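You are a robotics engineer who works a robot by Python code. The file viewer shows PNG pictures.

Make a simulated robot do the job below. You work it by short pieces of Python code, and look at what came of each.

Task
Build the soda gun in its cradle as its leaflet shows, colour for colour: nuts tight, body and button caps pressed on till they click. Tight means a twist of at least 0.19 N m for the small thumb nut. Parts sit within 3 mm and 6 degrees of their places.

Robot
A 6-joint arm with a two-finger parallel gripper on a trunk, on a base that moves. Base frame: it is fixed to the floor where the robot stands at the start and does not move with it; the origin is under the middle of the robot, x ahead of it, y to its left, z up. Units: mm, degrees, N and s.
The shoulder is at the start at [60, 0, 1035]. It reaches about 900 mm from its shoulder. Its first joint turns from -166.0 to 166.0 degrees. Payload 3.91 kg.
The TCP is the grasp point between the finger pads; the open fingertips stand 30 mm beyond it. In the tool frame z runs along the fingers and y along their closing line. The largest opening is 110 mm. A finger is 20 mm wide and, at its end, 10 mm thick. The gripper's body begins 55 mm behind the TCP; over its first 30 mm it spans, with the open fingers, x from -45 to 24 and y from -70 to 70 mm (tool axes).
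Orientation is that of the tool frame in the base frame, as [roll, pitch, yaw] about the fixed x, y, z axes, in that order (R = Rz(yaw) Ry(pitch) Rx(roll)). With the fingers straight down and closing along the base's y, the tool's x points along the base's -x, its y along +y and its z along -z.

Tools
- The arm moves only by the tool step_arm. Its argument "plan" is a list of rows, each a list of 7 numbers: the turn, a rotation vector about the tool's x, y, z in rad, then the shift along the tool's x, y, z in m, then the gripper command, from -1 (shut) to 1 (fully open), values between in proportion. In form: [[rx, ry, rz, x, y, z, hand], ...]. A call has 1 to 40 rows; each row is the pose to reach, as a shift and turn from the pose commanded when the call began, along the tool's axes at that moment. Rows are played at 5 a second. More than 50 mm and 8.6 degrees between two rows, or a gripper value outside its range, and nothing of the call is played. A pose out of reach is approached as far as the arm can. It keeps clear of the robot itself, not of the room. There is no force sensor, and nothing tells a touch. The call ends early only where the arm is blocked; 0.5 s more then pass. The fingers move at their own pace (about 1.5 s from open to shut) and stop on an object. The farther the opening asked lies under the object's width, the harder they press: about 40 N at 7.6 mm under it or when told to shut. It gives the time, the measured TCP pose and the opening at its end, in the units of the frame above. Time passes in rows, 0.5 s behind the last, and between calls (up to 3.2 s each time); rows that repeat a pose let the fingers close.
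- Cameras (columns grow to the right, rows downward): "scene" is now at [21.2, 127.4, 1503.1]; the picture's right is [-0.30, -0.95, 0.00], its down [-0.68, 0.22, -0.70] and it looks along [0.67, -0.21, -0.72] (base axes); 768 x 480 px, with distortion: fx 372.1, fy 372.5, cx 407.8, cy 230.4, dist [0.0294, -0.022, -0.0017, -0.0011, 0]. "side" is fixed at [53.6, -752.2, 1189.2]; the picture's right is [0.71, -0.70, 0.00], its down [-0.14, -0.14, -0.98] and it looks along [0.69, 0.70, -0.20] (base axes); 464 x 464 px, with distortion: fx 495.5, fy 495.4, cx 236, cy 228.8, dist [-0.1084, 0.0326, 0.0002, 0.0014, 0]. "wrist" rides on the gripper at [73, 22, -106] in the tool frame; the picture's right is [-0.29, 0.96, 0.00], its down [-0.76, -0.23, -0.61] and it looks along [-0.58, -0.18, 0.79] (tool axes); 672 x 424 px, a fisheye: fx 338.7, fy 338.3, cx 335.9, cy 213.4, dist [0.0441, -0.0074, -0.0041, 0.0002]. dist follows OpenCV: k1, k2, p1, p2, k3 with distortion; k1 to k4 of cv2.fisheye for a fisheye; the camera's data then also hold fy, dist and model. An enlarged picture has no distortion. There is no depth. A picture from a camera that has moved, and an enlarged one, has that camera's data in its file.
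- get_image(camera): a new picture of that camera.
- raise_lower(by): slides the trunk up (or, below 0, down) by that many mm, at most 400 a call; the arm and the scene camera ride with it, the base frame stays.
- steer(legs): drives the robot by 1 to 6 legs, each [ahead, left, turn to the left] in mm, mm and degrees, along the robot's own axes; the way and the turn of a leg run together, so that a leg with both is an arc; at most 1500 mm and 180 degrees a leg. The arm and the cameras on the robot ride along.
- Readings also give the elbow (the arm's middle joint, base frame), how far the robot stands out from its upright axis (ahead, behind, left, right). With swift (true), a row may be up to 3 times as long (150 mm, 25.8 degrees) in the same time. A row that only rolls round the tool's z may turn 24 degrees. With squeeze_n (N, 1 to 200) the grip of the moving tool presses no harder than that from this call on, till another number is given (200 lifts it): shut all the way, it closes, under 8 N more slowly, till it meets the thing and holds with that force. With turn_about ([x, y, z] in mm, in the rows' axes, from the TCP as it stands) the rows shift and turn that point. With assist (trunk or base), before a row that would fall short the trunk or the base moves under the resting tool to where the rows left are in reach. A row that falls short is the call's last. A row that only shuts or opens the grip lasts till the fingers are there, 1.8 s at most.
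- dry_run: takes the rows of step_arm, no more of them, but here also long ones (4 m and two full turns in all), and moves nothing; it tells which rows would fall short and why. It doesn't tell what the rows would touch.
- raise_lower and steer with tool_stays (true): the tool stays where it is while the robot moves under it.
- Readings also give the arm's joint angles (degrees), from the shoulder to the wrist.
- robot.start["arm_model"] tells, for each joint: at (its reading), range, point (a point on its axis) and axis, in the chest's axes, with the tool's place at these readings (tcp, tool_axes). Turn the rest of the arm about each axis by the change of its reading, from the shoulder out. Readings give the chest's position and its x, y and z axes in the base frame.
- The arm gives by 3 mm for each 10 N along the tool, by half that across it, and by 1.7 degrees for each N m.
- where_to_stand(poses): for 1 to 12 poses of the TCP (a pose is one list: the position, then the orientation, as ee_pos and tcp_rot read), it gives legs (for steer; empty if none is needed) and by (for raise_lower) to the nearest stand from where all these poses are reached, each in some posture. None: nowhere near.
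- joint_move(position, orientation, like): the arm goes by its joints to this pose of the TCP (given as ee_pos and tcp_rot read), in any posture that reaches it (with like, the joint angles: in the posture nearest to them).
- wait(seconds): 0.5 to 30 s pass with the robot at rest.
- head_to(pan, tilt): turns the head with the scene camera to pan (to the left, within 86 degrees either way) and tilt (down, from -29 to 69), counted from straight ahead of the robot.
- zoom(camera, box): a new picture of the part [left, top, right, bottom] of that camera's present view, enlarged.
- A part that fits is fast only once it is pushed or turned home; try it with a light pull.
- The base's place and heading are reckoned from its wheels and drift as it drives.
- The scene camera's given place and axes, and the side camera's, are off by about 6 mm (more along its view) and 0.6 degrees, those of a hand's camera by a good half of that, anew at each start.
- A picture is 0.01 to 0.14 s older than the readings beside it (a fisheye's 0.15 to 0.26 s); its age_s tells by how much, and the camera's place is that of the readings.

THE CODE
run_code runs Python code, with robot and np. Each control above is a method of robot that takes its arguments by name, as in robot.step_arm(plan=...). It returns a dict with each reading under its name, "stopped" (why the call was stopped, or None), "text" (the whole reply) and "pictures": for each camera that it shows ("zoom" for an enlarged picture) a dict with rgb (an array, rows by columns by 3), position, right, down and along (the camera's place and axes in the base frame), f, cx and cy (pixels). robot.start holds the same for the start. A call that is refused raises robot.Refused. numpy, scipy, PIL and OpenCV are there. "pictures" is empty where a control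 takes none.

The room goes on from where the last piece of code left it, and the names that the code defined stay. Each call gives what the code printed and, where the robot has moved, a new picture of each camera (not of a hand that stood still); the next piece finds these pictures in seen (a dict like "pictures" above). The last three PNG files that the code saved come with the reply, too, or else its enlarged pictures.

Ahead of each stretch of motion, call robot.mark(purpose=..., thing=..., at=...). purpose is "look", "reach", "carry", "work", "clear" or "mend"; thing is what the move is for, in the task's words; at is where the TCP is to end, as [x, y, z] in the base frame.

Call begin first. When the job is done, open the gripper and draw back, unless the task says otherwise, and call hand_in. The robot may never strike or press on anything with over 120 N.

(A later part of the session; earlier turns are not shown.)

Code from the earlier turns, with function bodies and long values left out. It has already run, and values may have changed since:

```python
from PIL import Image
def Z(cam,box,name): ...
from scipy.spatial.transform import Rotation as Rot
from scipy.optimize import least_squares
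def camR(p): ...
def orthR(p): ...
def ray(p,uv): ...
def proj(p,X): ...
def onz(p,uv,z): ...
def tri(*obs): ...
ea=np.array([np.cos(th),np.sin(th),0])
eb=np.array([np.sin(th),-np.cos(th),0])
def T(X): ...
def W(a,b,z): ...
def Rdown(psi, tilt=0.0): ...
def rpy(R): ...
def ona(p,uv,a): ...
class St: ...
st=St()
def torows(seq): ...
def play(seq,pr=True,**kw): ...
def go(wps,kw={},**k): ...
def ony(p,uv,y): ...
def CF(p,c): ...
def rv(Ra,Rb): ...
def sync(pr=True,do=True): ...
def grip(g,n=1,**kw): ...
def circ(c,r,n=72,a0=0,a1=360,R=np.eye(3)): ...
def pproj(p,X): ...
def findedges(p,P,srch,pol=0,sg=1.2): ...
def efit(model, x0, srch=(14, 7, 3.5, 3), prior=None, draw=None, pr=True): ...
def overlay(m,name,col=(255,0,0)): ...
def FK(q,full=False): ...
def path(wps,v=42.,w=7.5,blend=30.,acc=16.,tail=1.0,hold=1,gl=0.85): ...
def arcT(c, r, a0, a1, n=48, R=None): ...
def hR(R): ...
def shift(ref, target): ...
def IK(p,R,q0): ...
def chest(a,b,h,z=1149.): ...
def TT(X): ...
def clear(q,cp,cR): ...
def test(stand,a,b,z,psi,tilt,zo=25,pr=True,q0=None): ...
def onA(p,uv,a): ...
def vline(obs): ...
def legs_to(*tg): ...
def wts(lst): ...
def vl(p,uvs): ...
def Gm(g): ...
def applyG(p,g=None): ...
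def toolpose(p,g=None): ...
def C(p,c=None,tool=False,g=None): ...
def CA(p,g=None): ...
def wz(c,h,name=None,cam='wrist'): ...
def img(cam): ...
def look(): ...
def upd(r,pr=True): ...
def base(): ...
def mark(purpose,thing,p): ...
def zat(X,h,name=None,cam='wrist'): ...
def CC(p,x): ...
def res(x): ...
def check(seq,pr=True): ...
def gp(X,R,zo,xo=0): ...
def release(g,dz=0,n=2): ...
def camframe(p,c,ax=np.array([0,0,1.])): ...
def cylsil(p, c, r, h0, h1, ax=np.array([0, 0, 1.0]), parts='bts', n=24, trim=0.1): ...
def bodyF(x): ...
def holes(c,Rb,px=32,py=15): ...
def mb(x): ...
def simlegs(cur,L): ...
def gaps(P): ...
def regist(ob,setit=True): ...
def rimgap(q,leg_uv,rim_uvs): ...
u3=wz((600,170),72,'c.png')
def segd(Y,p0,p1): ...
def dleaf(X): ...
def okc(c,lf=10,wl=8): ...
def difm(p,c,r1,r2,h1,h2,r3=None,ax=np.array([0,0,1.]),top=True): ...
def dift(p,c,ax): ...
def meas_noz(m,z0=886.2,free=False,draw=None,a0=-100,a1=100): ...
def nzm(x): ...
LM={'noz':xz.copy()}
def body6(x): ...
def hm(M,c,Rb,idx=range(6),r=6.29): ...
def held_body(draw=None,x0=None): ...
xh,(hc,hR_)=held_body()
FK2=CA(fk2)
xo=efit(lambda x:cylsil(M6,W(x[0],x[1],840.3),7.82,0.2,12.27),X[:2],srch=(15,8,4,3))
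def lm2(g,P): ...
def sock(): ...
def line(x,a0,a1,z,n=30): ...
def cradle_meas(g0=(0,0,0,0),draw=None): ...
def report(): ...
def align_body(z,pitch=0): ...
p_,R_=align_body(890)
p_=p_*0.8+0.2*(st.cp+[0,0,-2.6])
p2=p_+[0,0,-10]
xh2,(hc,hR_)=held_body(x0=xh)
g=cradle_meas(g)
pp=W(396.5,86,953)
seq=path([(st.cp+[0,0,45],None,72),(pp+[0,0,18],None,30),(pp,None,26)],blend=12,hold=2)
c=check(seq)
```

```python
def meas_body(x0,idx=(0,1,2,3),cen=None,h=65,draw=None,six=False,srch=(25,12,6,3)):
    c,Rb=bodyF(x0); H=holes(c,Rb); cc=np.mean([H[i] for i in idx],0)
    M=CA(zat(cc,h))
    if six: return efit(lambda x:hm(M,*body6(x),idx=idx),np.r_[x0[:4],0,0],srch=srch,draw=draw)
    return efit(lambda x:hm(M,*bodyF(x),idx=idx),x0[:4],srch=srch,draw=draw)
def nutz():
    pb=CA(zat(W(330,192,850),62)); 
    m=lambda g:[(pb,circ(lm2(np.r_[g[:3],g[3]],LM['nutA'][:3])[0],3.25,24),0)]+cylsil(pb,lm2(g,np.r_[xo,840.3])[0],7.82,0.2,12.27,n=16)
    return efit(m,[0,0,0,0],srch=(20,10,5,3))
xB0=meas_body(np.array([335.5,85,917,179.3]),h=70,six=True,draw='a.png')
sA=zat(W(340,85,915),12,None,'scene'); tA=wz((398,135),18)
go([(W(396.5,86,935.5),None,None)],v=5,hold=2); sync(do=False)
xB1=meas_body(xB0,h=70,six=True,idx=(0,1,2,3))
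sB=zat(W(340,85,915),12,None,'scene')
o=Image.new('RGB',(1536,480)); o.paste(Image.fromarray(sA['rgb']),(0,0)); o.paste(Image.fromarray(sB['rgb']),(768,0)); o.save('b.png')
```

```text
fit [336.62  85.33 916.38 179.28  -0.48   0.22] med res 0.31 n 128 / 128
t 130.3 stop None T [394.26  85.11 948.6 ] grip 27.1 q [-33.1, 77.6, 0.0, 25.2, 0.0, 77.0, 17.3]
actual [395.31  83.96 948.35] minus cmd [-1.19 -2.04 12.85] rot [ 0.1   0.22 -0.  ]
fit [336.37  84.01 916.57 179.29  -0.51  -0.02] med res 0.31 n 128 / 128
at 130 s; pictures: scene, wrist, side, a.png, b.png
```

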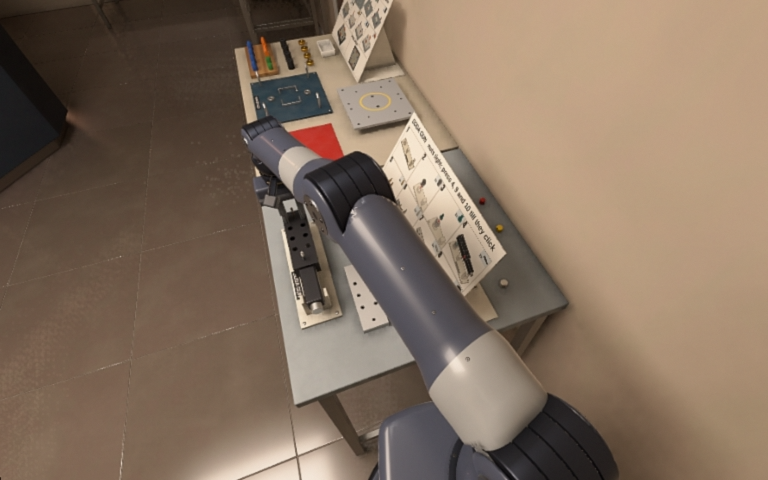

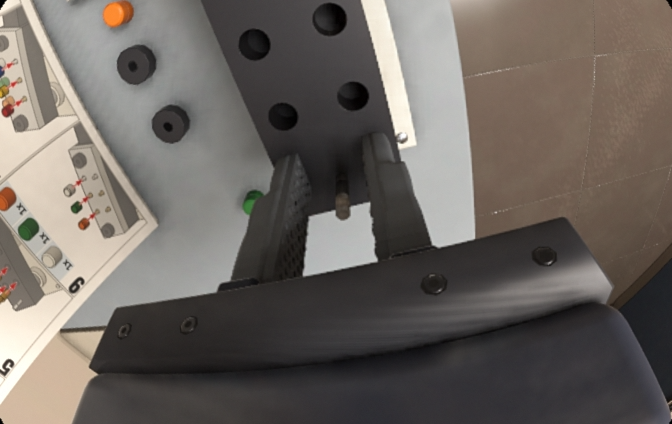

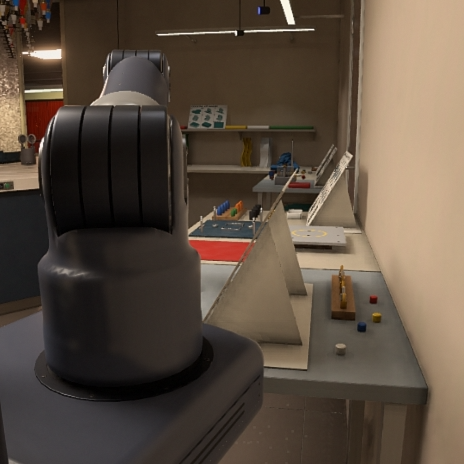

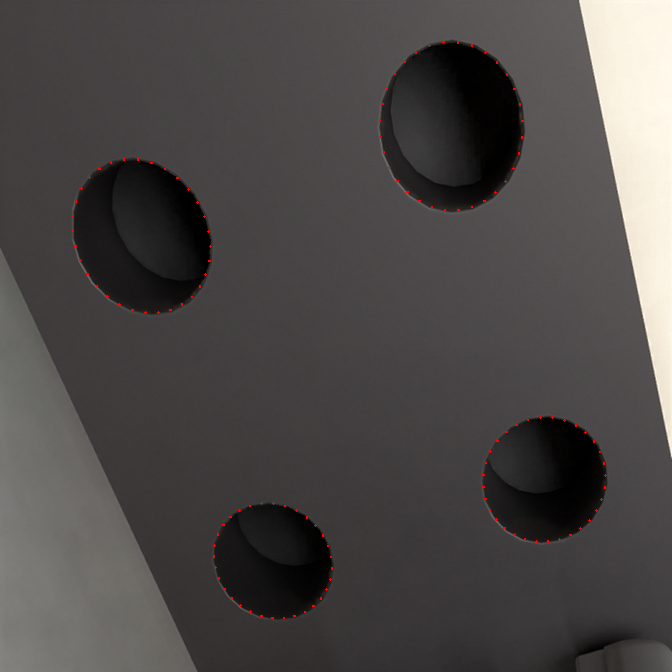

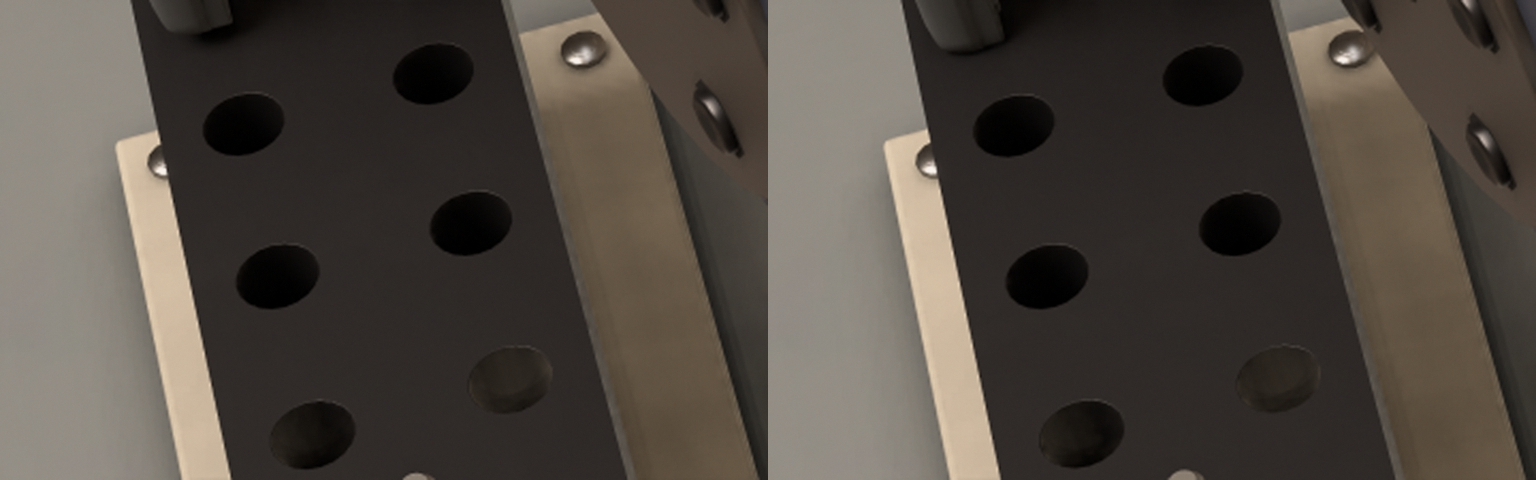

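```python
def vheight(P,bot,top,z0):
    B=onz(P,bot,z0); s=least_squares(lambda h:pproj(P,B+[0,0,h[0]])[0]-top,[30.]); return round(s.x[0],2),s.fun.round(1)
print('block',vheight(FK2,(240,510),(161,580),847.3),vheight(FK2,(140,420),(38,489),847.3),'fork floor',vheight(FK2,(585,408),(538,478),847.3),vheight(FK2,(506,299),(443,361),847.3))
U3=CA(u3); print('body',vheight(U3,(200,244),(247,250),840.5),vheight(U3,(200,141),(253,140),840.5))
def zreg(draw=None):
    pb=CA(zat(W(330,192,850),66)); pc=CA(zat(W(*LM['s3'][:3]),14))
    m=lambda g:[(pb,circ(lm2(g,LM['nutA'][:3])[0],3.25,24),0),(pc,circ(lm2(g,LM['s3'][:3])[0],4.18,30,R=camframe(pc,W(*LM['s3'][:3]))[0],a0=-30,a1=170),0)]+cylsil(pb,lm2(g,np.r_[xo,840.3])[0],7.82,0.2,12.27,n=16)
    return efit(m,[0,-1,0,0],srch=(30,20,10,5,3),draw=draw)
gz=zreg('a.png')
```

```text
block (np.float64(32.25), array([0.3, 0.3])) (np.float64(33.13), array([-0.3, -0.4])) fork floor (np.float64(34.01), array([-0.4, -0.3])) (np.float64(33.68), array([-0.9, -1. ]))
body (np.float64(33.54), array([-0.1,  0.5])) (np.float64(35.76), array([-0. , -0.6]))
fit [ 0.79 -1.32  0.05  0.51] med res 0.36 n 99 / 102
at 130 s; pictures: a.png
```

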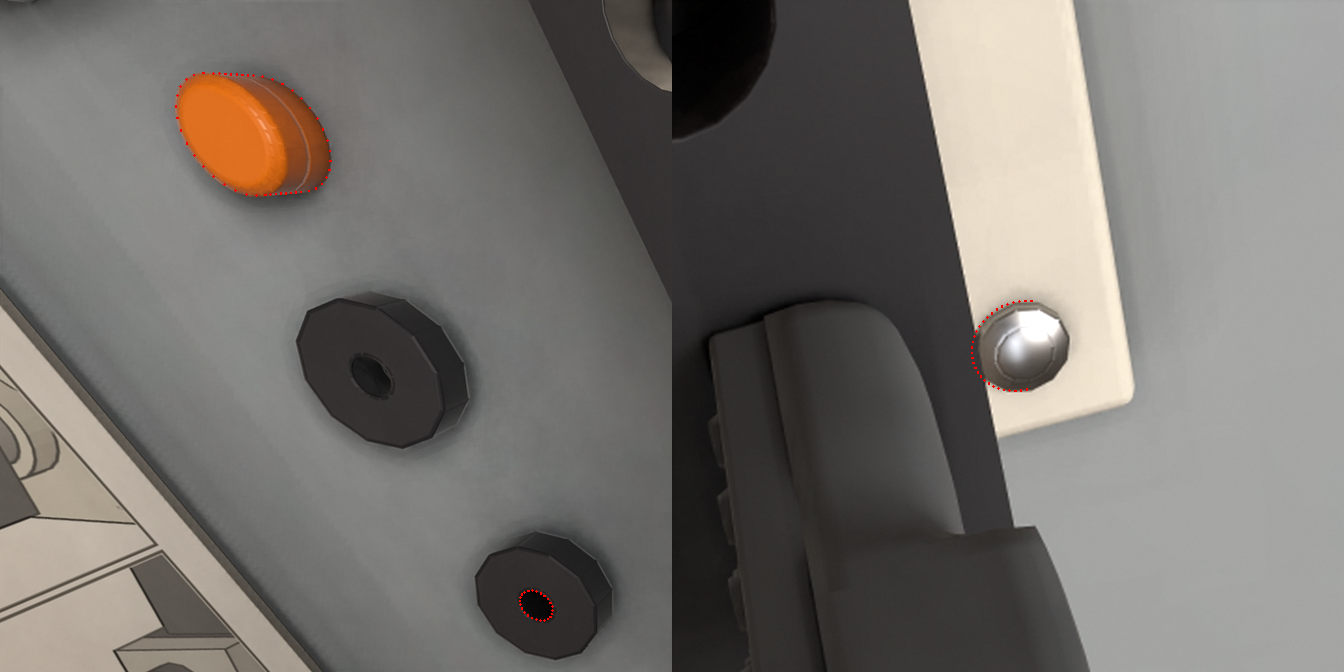

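```python
go([(W(396.5,86,929),None,None)],v=4,hold=2); sync(do=False)
xB2=meas_body(xB0,h=70,six=True,idx=(0,1,2,3))
sC=zat(W(340,85,915),12,None,'scene')
o=Image.new('RGB',(1536,480)); o.paste(Image.fromarray(sB['rgb']),(0,0)); o.paste(Image.fromarray(sC['rgb']),(768,0)); o.save('b.png')
def zreg(draw=None):
    pb=CA(zat(W(330,192,850),66)); pc=CA(zat(W(*LM['s3'][:3]),14))
    m=lambda g:[(pb,circ(lm2(g,LM['nutA'][:3])[0],3.25,24),0),(pc,circ(lm2(g,LM['s3'][:3])[0],4.18,30,R=camframe(pc,W(*LM['s3'][:3]))[0],a0=-20,a1=200),0)]+cylsil(pb,lm2(g,np.r_[xo,840.3])[0],7.82,0.2,12.27,n=16)
    return efit(m,[0.5,-1.5,0,0],srch=(16,10,5,3),draw=draw)
gz=zreg('a.png')
```

```text
t 131.4 stop None T [394.37  84.94 948.6 ] grip 27.1 q [-33.2, 78.0, 0.0, 24.7, 0.0, 77.3, 17.3]
actual [395.34  83.88 948.31] minus cmd [-1.16 -2.12 19.31] rot [0.05 0.26 0.01]
fit [336.43  83.99 916.49 179.27  -0.46   0.03] med res 0.3 n 128 / 128
fit [ 0.74 -1.44  0.02  0.65] med res 0.46 n 99 / 102
at 131 s; pictures: scene, wrist, side, b.png, a.png
```

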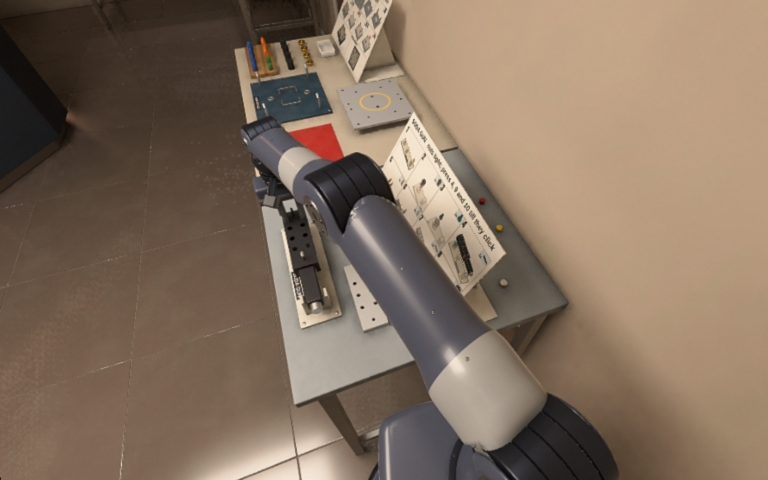

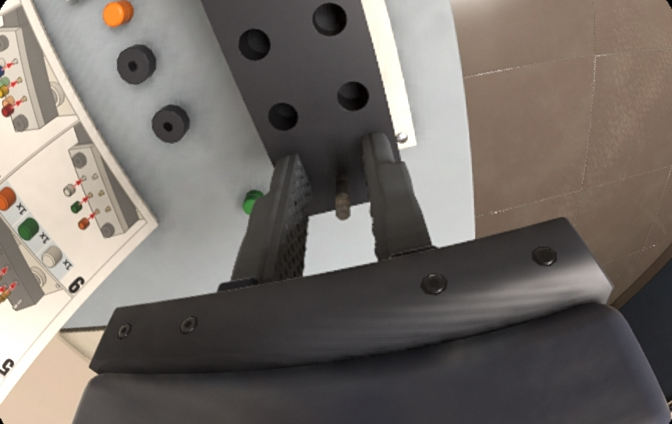

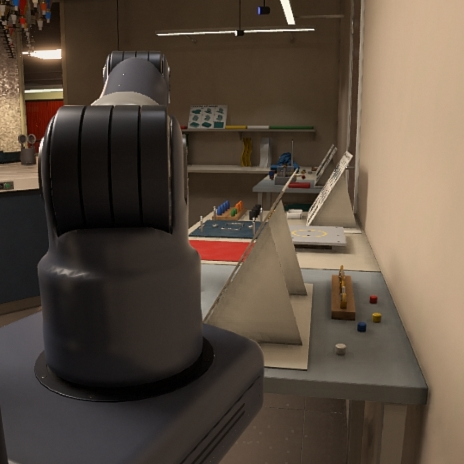

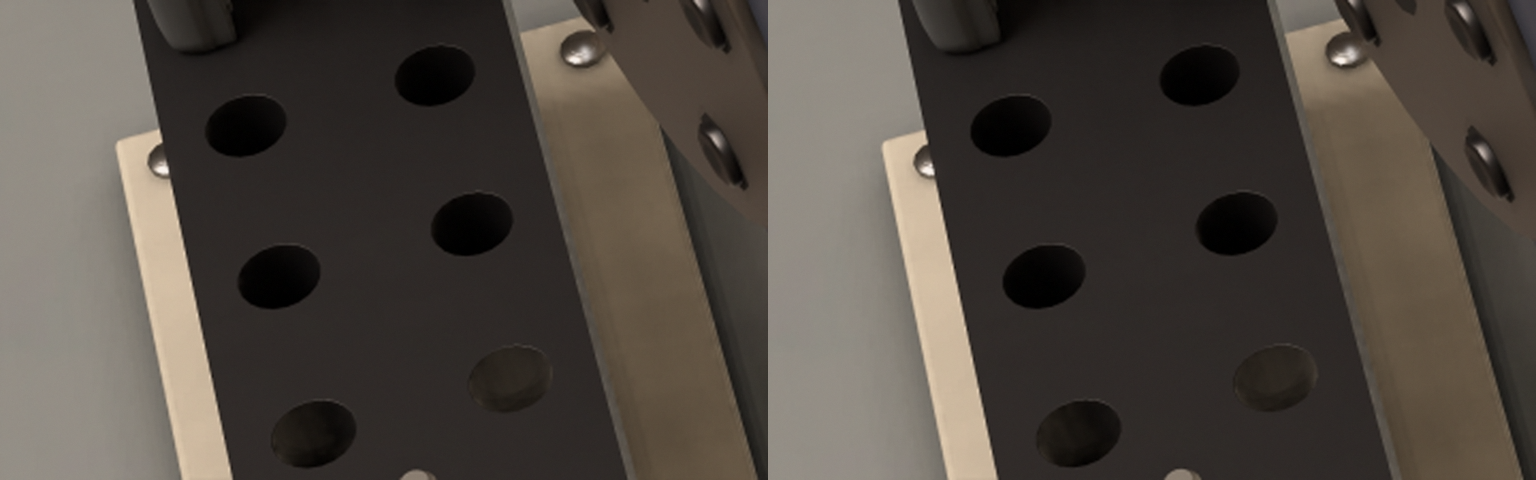

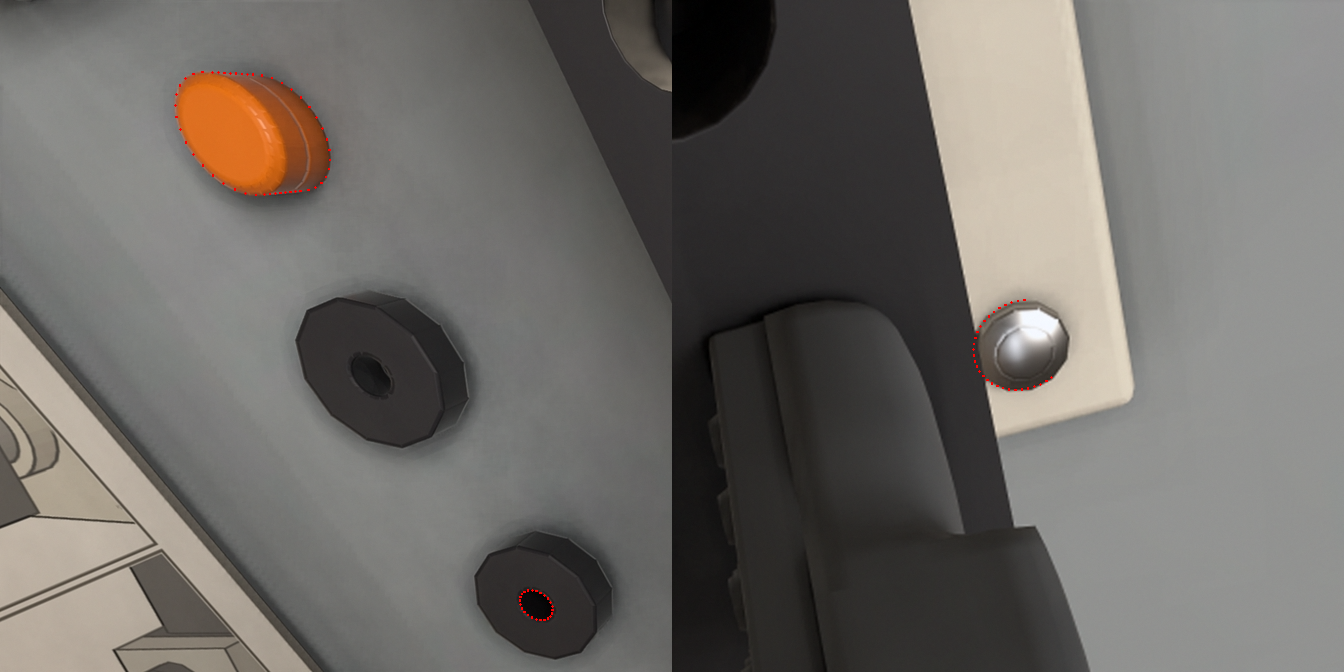

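```python
xBody=np.array([336.2,85.2,916.2,179.3]); c,Rb=bodyF(xBody); stud1=c+Rb@[-68,0,19]
Rg=Rdown(-85,42); pg=gp(stud1,Rg,24); pre=pg-Rg[:,2]*22+[0,0,8]
seq=path([(W(396.5,86,985),None,26),(pre+[0,0,25],Rdown(-70,35),24),(pre,Rg,24)],hold=2,blend=15); cc=check(seq)
if okc(cc):
    mark('reach','body',pg); play(seq); sync(do=False)
    m1=zat(W(397,95,890),70,'a.png')
```

```text
rows 21 leaf (61, 'hand', 17) wall 269 max joint step 10.8 ik err 0.0 min|q5| 52.0 min q3 23.0 end [ -19.   72.    0.   41.   46.   67. -100.]
t 135.7 stop None T [400.51 114.08 978.3 ] grip 24.9 q [-19.0, 71.2, 0.0, 42.5, 46.0, 66.7, -100.5]
actual [400.97 113.15 979.13] minus cmd [-0.55 -1.88  1.74] rot [-0.15  0.26  0.07]
at 136 s; pictures: scene, wrist, side, a.png
```

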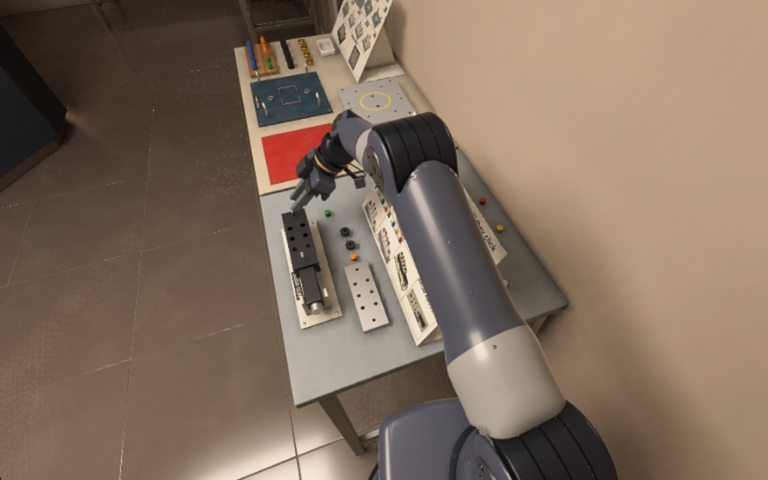

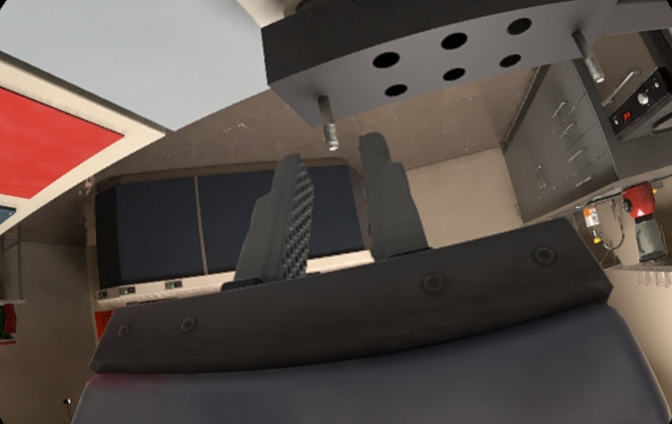

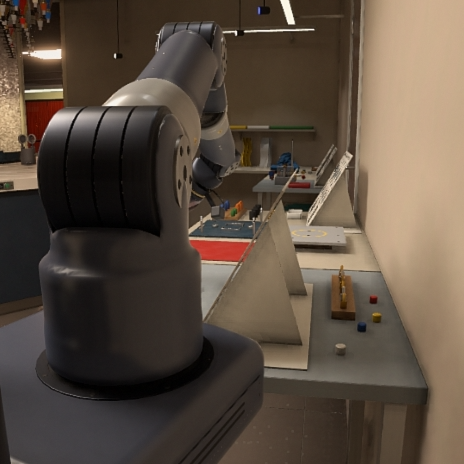

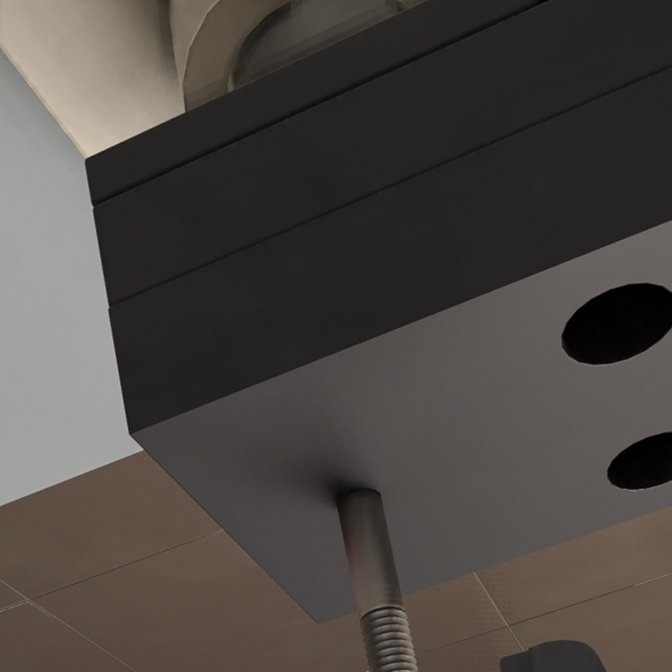

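```python
M1=CA(m1)
xs_=meas_body(xBody,idx=(0,1,2,3,4,5),h=85,srch=(20,12,6,3))
c,Rb=bodyF(xs_); top=c+Rb@[-85,-28,0]; top2=c+Rb@[-85,28,0]
top=top if np.linalg.norm(pproj(M1,top)[0]-(131,433))<np.linalg.norm(pproj(M1,top2)[0]-(131,433)) else top2
print(pproj(M1,top)); B=onz(M1,(131,433),xs_[2])
for uv in [(109,306),(94,207),(86,158)]: print(least_squares(lambda h:pproj(M1,B-[0,0,h[0]])[0]-uv,[30.]).x)
pg=shift([0,0,24],c+Rb@[-68,0,19]); print(T(pg)-T(st.cp))
go([(pg,None,20)],hold=0); grip(0,squeeze_n=30); sync(do=False)
c1=zat(W(396,100,872),42,'a.png')
mark('work','body',st.cp+[0,0,7])
go([(st.cp+[0,0,8],None,None)],v=4,hold=2); sync(do=False)
c2=zat(W(396,100,872),42,'b.png')
```

```text
fit [336.46  83.87 917.05 179.24] med res 0.21 n 192 / 192
[[128.22 433.7 ]]
[16.07]
[29.05]
[35.65]
[  2.02 -14.23 -25.21]
t 137.0 stop None T [402.25  98.47 954.3 ] grip 21.0 q [-20.3, 74.3, 0.0, 40.7, 46.5, 65.0, -100.6]
t 138.4 stop None T [403.88  98.01 954.7 ] grip 5.2 q [-20.3, 74.5, 0.0, 40.3, 46.3, 65.2, -100.3]
actual [403.01  97.86 953.31] minus cmd [-0.52 -2.94  1.13] rot [-0.18 -0.02  0.19]
t 139.5 stop None T [402.78  97.86 960.7 ] grip 5.2 q [-20.5, 73.4, 0.0, 41.3, 46.0, 64.9, -100.2]
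actual [401.98  97.25 960.61] minus cmd [-1.56 -3.54  0.43] rot [-0.54  0.29  0.21]
at 140 s; pictures: scene, wrist, side, a.png, b.png
```

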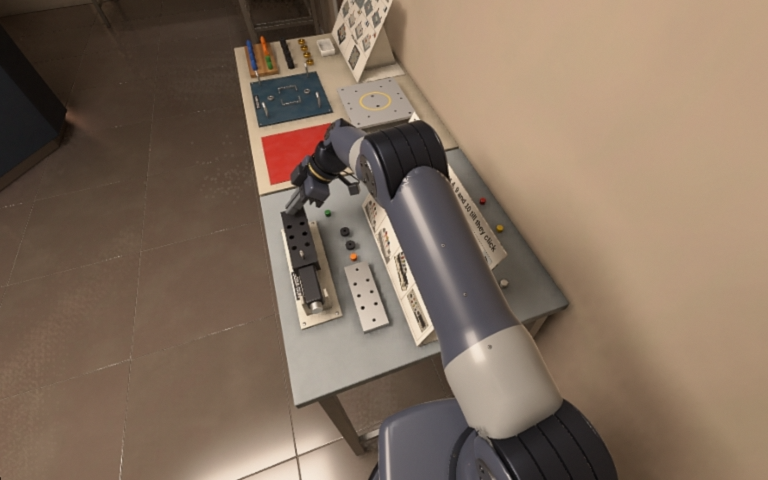

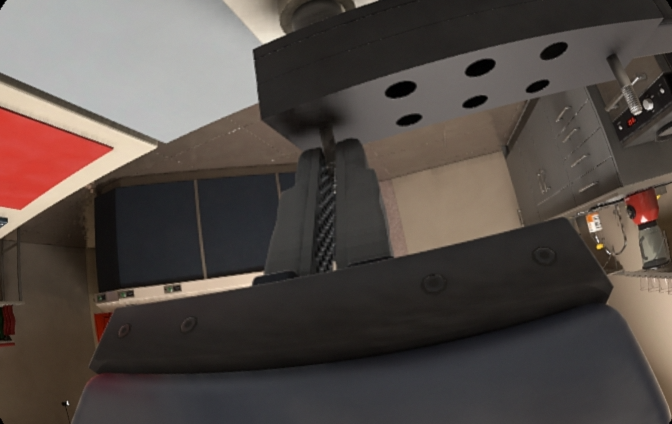

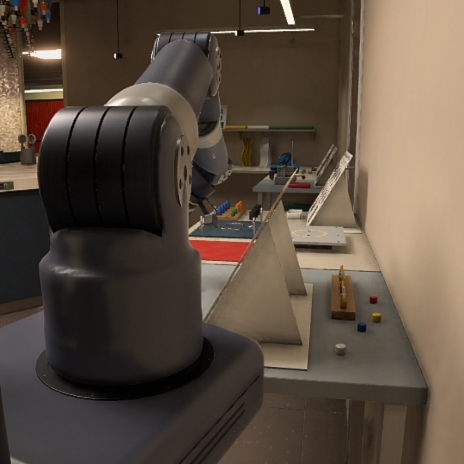

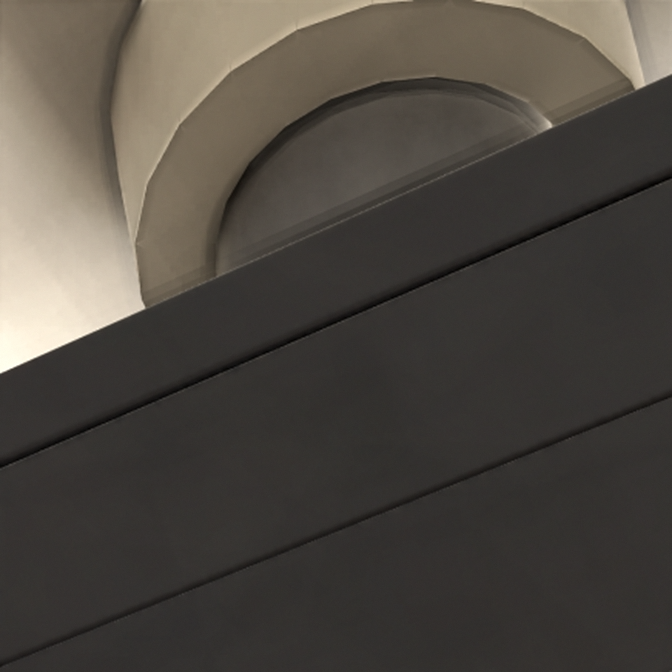

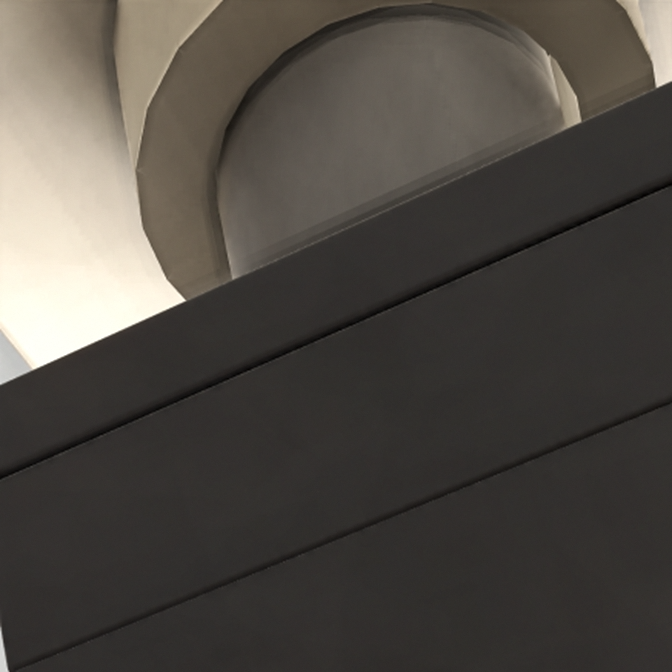

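```python
C2=CA(c2); Fq,_=camframe(C2,W(396,84,860))
xr_=efit(lambda x:[(C2,circ(W(x[0],x[1],858.7),14,30,-90,60,Fq),0),(C2,circ(W(x[0],x[1],858.7),19.93,20,-100,-30,Fq),0)],[396,82],srch=(40,20,10,4))
overlay([(C2,circ(W(xr_[0],xr_[1],858.7),14,60),0),(C2,circ(W(xr_[0],xr_[1],874.2),17.8,120),0)],'a.png')
```

```text
fit [395.58  82.42] med res 0.63 n 37 / 50
at 140 s; pictures: a.png
```

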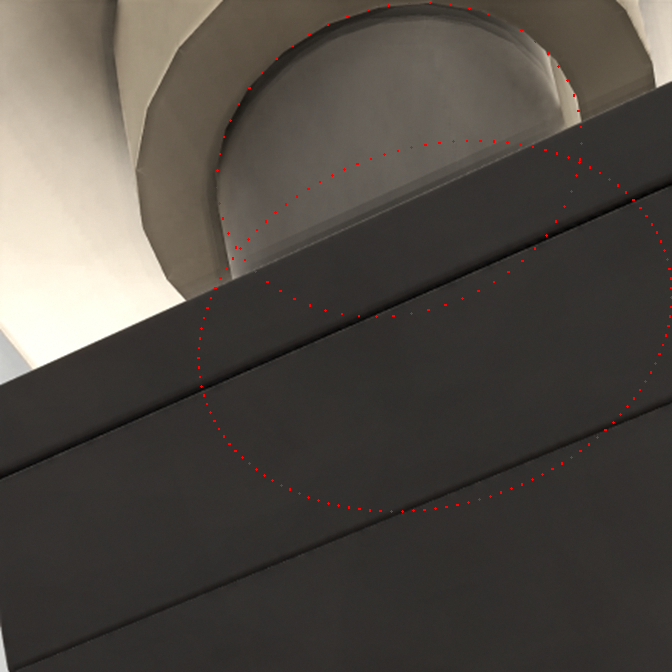

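```python
go([(st.cp+[0,0,-8.5],None,None)],v=5,hold=0,kw=dict(pr=False))
play([(st.cp,st.cR,22)],pr=False)
VA={i+1:np.array([261.+40*i,512.5-0.4*i]) for i in range(6)}
def over(a): return min(a,300)
def route_to_back(p,R,g,lift=None,R1=None):
    t=T(p); cur=T(st.cp)
    wp=[] if lift is None else [(lift,None,None)]
    return path(wp+[(W(over(cur[0]),200,1130),R1 if R1 is not None else Rdown(0,8),g),(W(over(t[0]),400,1215),None,None),(W((over(t[0])+t[0])/2,t[1]+4,1170),Rdown(0,(8+np.degrees(np.arccos(-R[2,2])))/2),None),(W(t[0],t[1],1040),R,None),(p,R,g)],hold=2)
Rg=Rdown(0,20); pg=gp(W(*VA[6],867),Rg,26); pre=pg+[0,0,32]
seq=route_to_back(pre,Rg,24,lift=st.cp-st.cR[:,2]*20+[0,0,25]); cc=check(seq)
if okc(cc):
    mark('reach','brass valve',pg); play(seq); sync(do=False)
    m1=zat(W(*VA[6],870),25,'a.png'); k4=zat(W(*VA[6],885),16,'b.png','side')
```

```text
rows 35 leaf (30, 'hand', 26) wall 32 max joint step 10.7 ik err 0.0 min|q5| 51.0 min q3 29.0 end [  4.  79.   0.  30.   8.  53. -23.]
t 148.8 stop None T [452.04 508.37 924.4 ] grip 23.2 q [4.1, 77.8, 0.0, 30.9, 8.2, 52.4, -22.9]
actual [451.2  508.79 925.38] minus cmd [-0.9  -1.71  1.95] rot [ 0.08 -0.01 -0.18]
at 149 s; pictures: scene, wrist, side, a.png, b.png
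```

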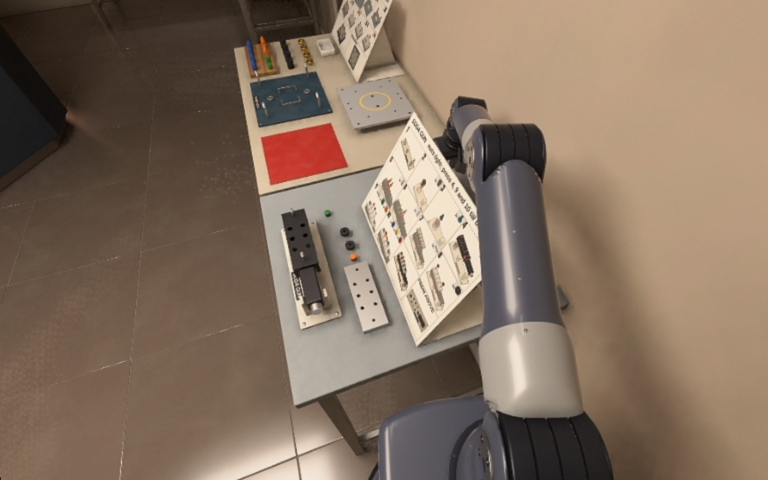

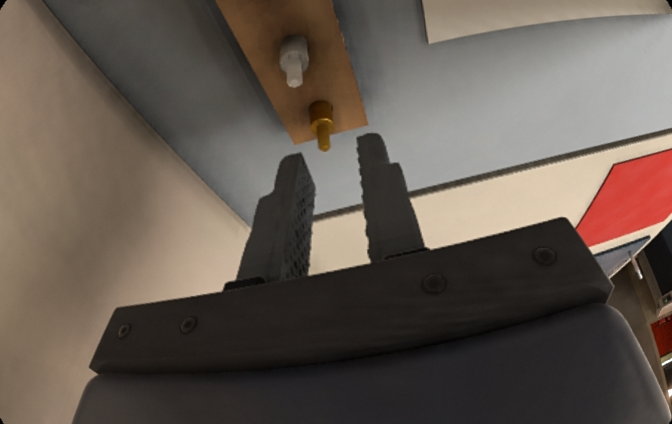

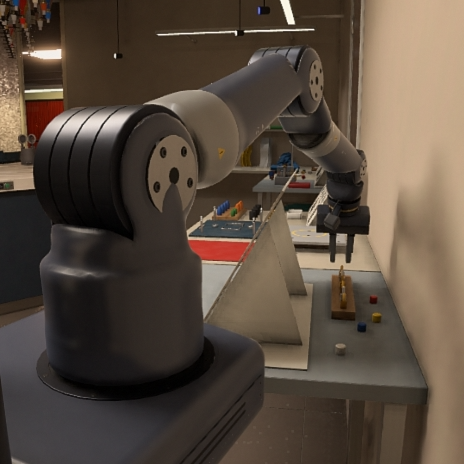

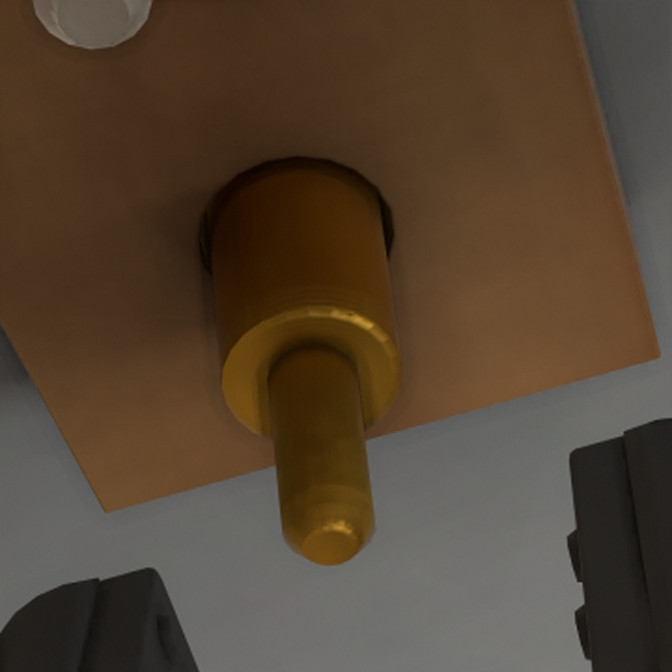

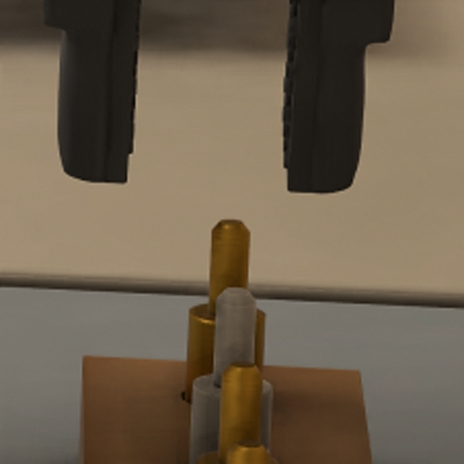

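```python
M1=CA(m1); ZR=857.5
UP=np.array([0,0,1.])
def valm(p,c,r1,r2,r3,h1,h2,ax=UP,rh=None):
    F,d=camframe(p,c,ax)
    o=cylsil(p,c,r1,h1-9,h1-.5,ax,'s',n=16)+[(p,circ(c+ax*(h1-.3),r1,10,100,140,F),0),(p,circ(c+ax*(h1-.3),r1,10,-140,-100,F),0)]+cylsil(p,c,r2,h1+7,h2-2,ax,'s',n=16)+[(p,circ(c+ax*h2,r3,12,130,230,F),0)]
    if rh: o.append((p,circ(c,rh,24,-100,100,F),0))
    return o
X=T(onz(M1,(297,232),ZR)); print(X)
xv=efit(lambda x:valm(M1,W(x[0],x[1],ZR),*x[2:7],rh=x[7]),[X[0],X[1],5.8,3,1.8,13,29,6.6],srch=(16,8,4,3),draw='a.png')
print('rack',T(onz(M1,(107,512),ZR)),T(onz(M1,(660,355),ZR)))
K4=CA(k4)
print(T(tri((M1,(330,546)),(K4,(230,223)))[0]), 'corner',T(tri((M1,(107,512)),(K4,(361,371)))[0]),T(tri((M1,(660,355)),(K4,(84,356)))[0]))
print('tips',T(st.ap+st.aR@[10,12.2,30]),pproj(K4,st.ap+st.aR@np.array([10,12.2,30])),pproj(K4,st.ap+st.aR@np.array([10,-12.2,30])))
```

```text
[461.77 512.5  857.5 ]
fit [462.23 512.78   5.82   2.89   1.81  14.08  28.48   6.68] med res 0.33 n 88 / 88
rack [481.6  534.17 857.5 ] [481.67 491.08 857.5 ]
[461.17 511.5  886.81] corner [481.17 533.45 857.69] [481.87 490.06 857.29]
tips [452.1  496.55 893.79] [[143.39 189.18]] [[302.39 197.3 ]]
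at 149 s; pictures: a.png
```

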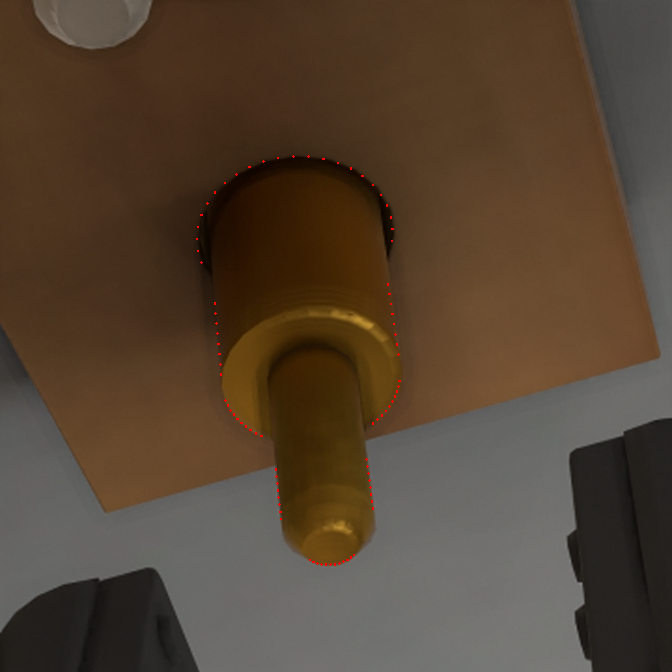

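```python
VP=list(xv[2:7])
def meas_valve(ab,draw=None,srch=(30,16,8,4,3),h=28):
    M=CA(zat(W(ab[0],ab[1],870),h))
    return efit(lambda x:valm(M,W(x[0],x[1],ZR),*VP,rh=6.68),ab,srch=srch,draw=draw)
def grab_valve(ab,sq=20):
    pg=shift([0,0,26.3],W(ab[0],ab[1],868)); print('move',T(pg)-T(st.cp))
    go([(pg+[0,0,14],None,21),(pg,None,20)],hold=1,blend=5); look()
    x2=meas_valve(ab,'b.png'); d=st.aR.T@(W(x2[0],x2[1],868)-st.ap); print('in tool',d)
    if abs(d[0])>3 or abs(d[1])>1.6: print('NOT CLOSED'); return None
    p=st.cp+st.cR[:,1]*d[1]*(abs(d[1])>0.4)
    play([(p,st.cR,20)]*int(abs(d[1])>0.4)+[(p,st.cR,0)],squeeze_n=sq); look()
    return d
d=grab_valve(xv[:2])
if d is not None:
    st.vz=st.aR.T@UP; st.vc=st.aR.T@(W(*xv[:2],ZR)-st.ap); st.zg=st.ap[2]
    m2=zat(W(*xv[:2],870),28,'a.png')
    mark('carry','brass valve',W(368,100,945))
    go([(st.cp+[0,0,32],None,None)],v=12,hold=1); sync(do=False)
    m3=zat(st.ap+st.aR@[0,0,35],28,'b.png'); k4=zat(st.ap+st.aR@[0,0,35],16,'c.png','side')
```

```text
move [  2.04   4.   -32.67]
t 150.1 stop None T [453.73 512.65 892.5 ] grip 19.8 q [4.2, 82.3, 0.0, 27.5, 8.3, 51.6, -23.2]
fit [462.7  512.04] med res 1.46 n 84 / 88
in tool [ 2.17 -0.58 24.07]
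t 151.1 stop None T [453.73 513.01 892.7 ] grip 10.8 q [4.3, 82.4, 0.0, 27.2, 8.3, 51.8, -23.6]
t 152.4 stop None T [454.36 514.04 923.3 ] grip 10.8 q [4.3, 78.9, 0.0, 28.8, 8.1, 53.7, -23.3]
actual [453.56 512.99 923.46] minus cmd [-0.58 -2.09  0.69] rot [ 0.06 -0.13  0.2 ]
at 152 s; pictures: scene, wrist, side, a.png, b.png, c.png
```

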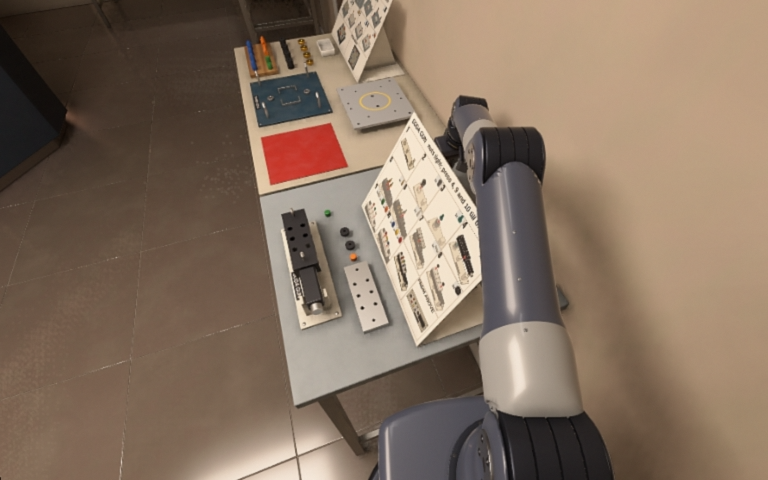

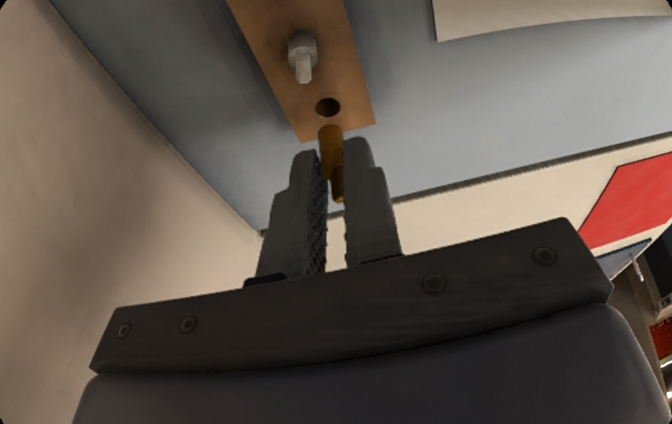

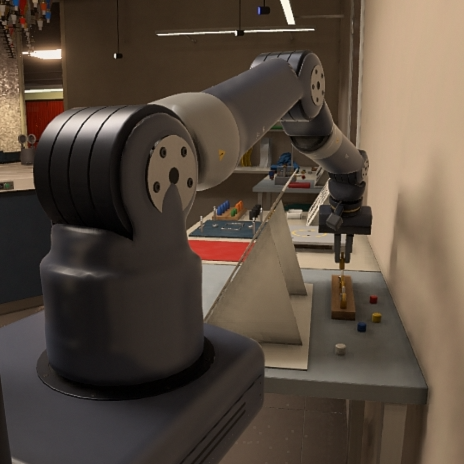

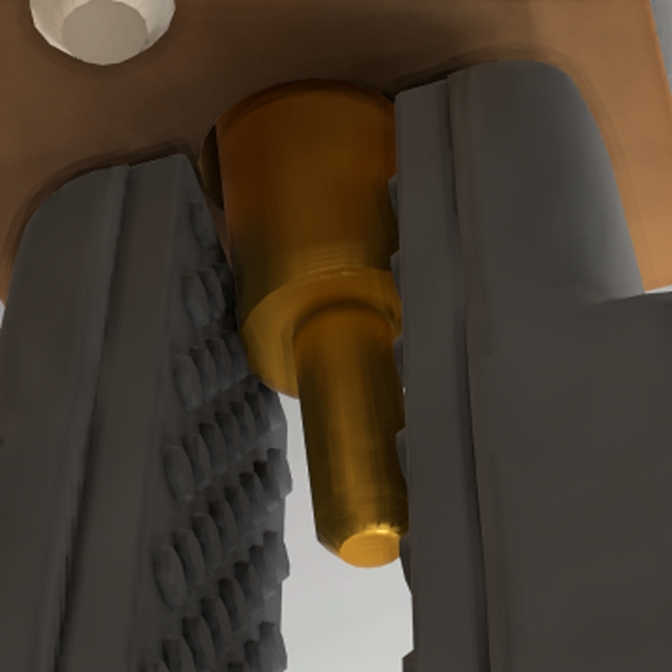

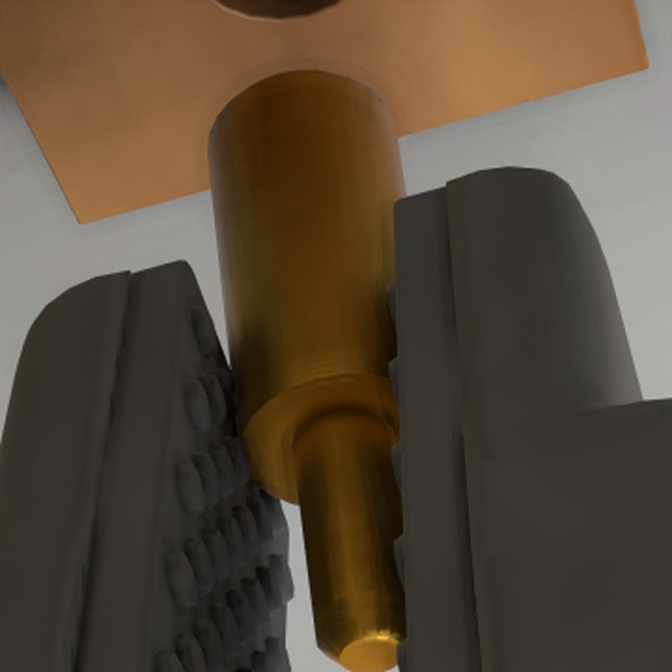

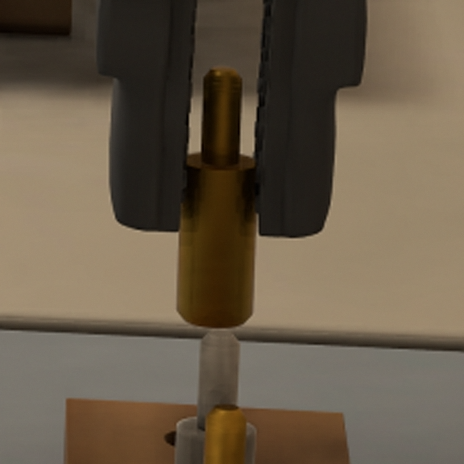

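```python
def heldv(p,c,ax,r1=5.88,L=26.,ch=1.2,h2=14.5,r2=2.93,r3=1.83):
    # c: centre of barrel top, ax: up axis
    F,d=camframe(p,c,ax); a=np.degrees(np.arccos(r1/d))
    def side(r,s_,h0,h1,n): return (p,c+F@np.array([r*np.cos(np.radians(a)),s_*r*np.sin(np.radians(a)),0])+np.linspace(h0,h1,n)[:,None]*ax,0)
    return [(p,circ(c-ax*(L-ch),r1,30,-80,80,F),0),side(r1,1,-L+2,-14,12),side(r1,-1,-L+2,-L+7,8),side(r2,1,7,h2-2,8),(p,circ(c+ax*h2,r3,12,120,200,F),0),(p,circ(c-ax*.3,r1,10,95,130,F),0)]
def axt(v,t): return Rot.from_rotvec([t[0],t[1],0],degrees=True).as_matrix()@v
Mt=C(m3,tool=True); K4=CA(k4)
tp=pproj(K4,st.ap+st.aR@np.array([9.75,-6,30]))[0]; print('tip pred',tp,'seen (260,235)')
off=np.array([260,235])-tp; K4['cx']+=off[0]; K4['cy']+=off[1]
def onaxis(P,uv,c,ax): return least_squares(lambda h:pproj(P,c+ax*h[0])[0]-uv,[0.])
c0=st.vc+st.vz*14; print(c0)
cw=st.ap+st.aR@c0
for nm,uv in [('tip',(223,71)),('barrel top',(220,161)),('foot',(215,313))]:
    s=onaxis(K4,uv,cw,UP); print(nm,s.x,s.fun)
xh=efit(lambda x:heldv(Mt,x[:3],axt(st.vz,x[3:5]),L=x[5]),np.r_[c0,0,0,26],srch=(40,25,12,6,3),draw='a.png',prior=lambda x:[x[3]*2,x[4]*2,(x[:3]-c0)@st.vz*2])
```

```text
tip pred [274.24 246.73] seen (260,235)
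[-0.81 -0.16 21.87]
tip [13.1] [4.42 0.21]
barrel top [-1.48] [3.22 0.15]
foot [-26.28] [1.12 0.05]
fit [ 0.29  0.45 21.65  0.9  -2.1  26.17] med res 0.24 n 77 / 83
at 152 s; pictures: a.png
```

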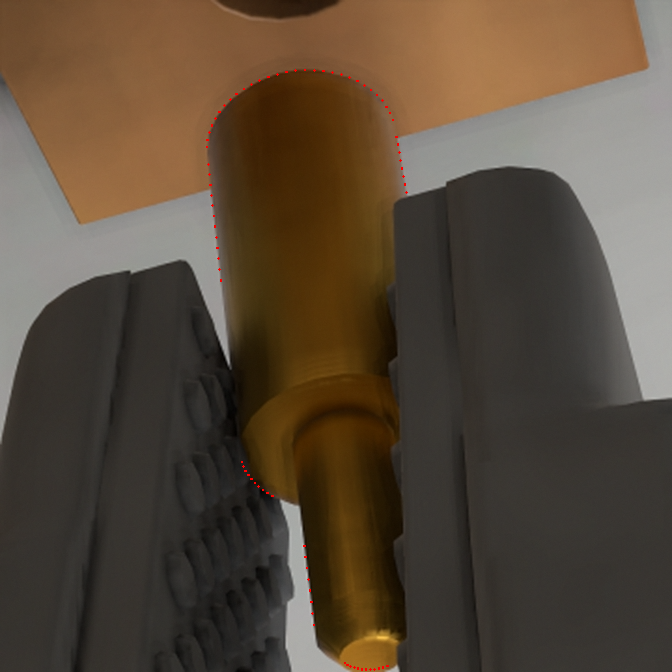

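```python
def sidev(x):
    c=cw+eb*x[0]+UP*x[1]; F,d=camframe(K4,c)
    return cylsil(K4,c,x[2],-x[3]+2,-14,parts='s')+[(K4,circ(c-UP*x[3],x[6],20,-60,60,F),0),(K4,circ(c+UP*x[4],1.85,14,120,240,F),0),(K4,circ(c,x[2]-.3,10,105,140,F),0),(K4,circ(c,x[2]-.3,10,-140,-105,F),0)]+cylsil(K4,c,x[5],4,12,parts='s')
xsd=efit(sidev,[0,-1.5,6,26,14.6,3,4.8],srch=(8,4,2),draw='b.png')
for r1 in (5.9,6.0):
    xh=efit(lambda x:heldv(Mt,x[:3],axt(st.vz,x[3:5]),r1=r1,L=x[5],h2=14.6,r2=r1/2),np.r_[c0-1.5*st.vz,0,0,26],srch=(40,25,12,6,3),prior=lambda x:[x[3]*1,x[4]*1])
    print((xh[:3]-c0)@st.vz)
```

```text
fit [-0.43 -1.43  5.87 25.93 14.34  3.1   4.49] med res 0.26 n 101 / 102
fit [ 0.07  0.39 22.04  0.95 -2.22 26.29] med res 0.25 n 75 / 82
-0.46307923829885317
fit [  1.32   0.79  20.86   2.69 -10.19  29.37] med res 0.42 n 80 / 82
0.22145449612446946
at 152 s; pictures: b.png
```

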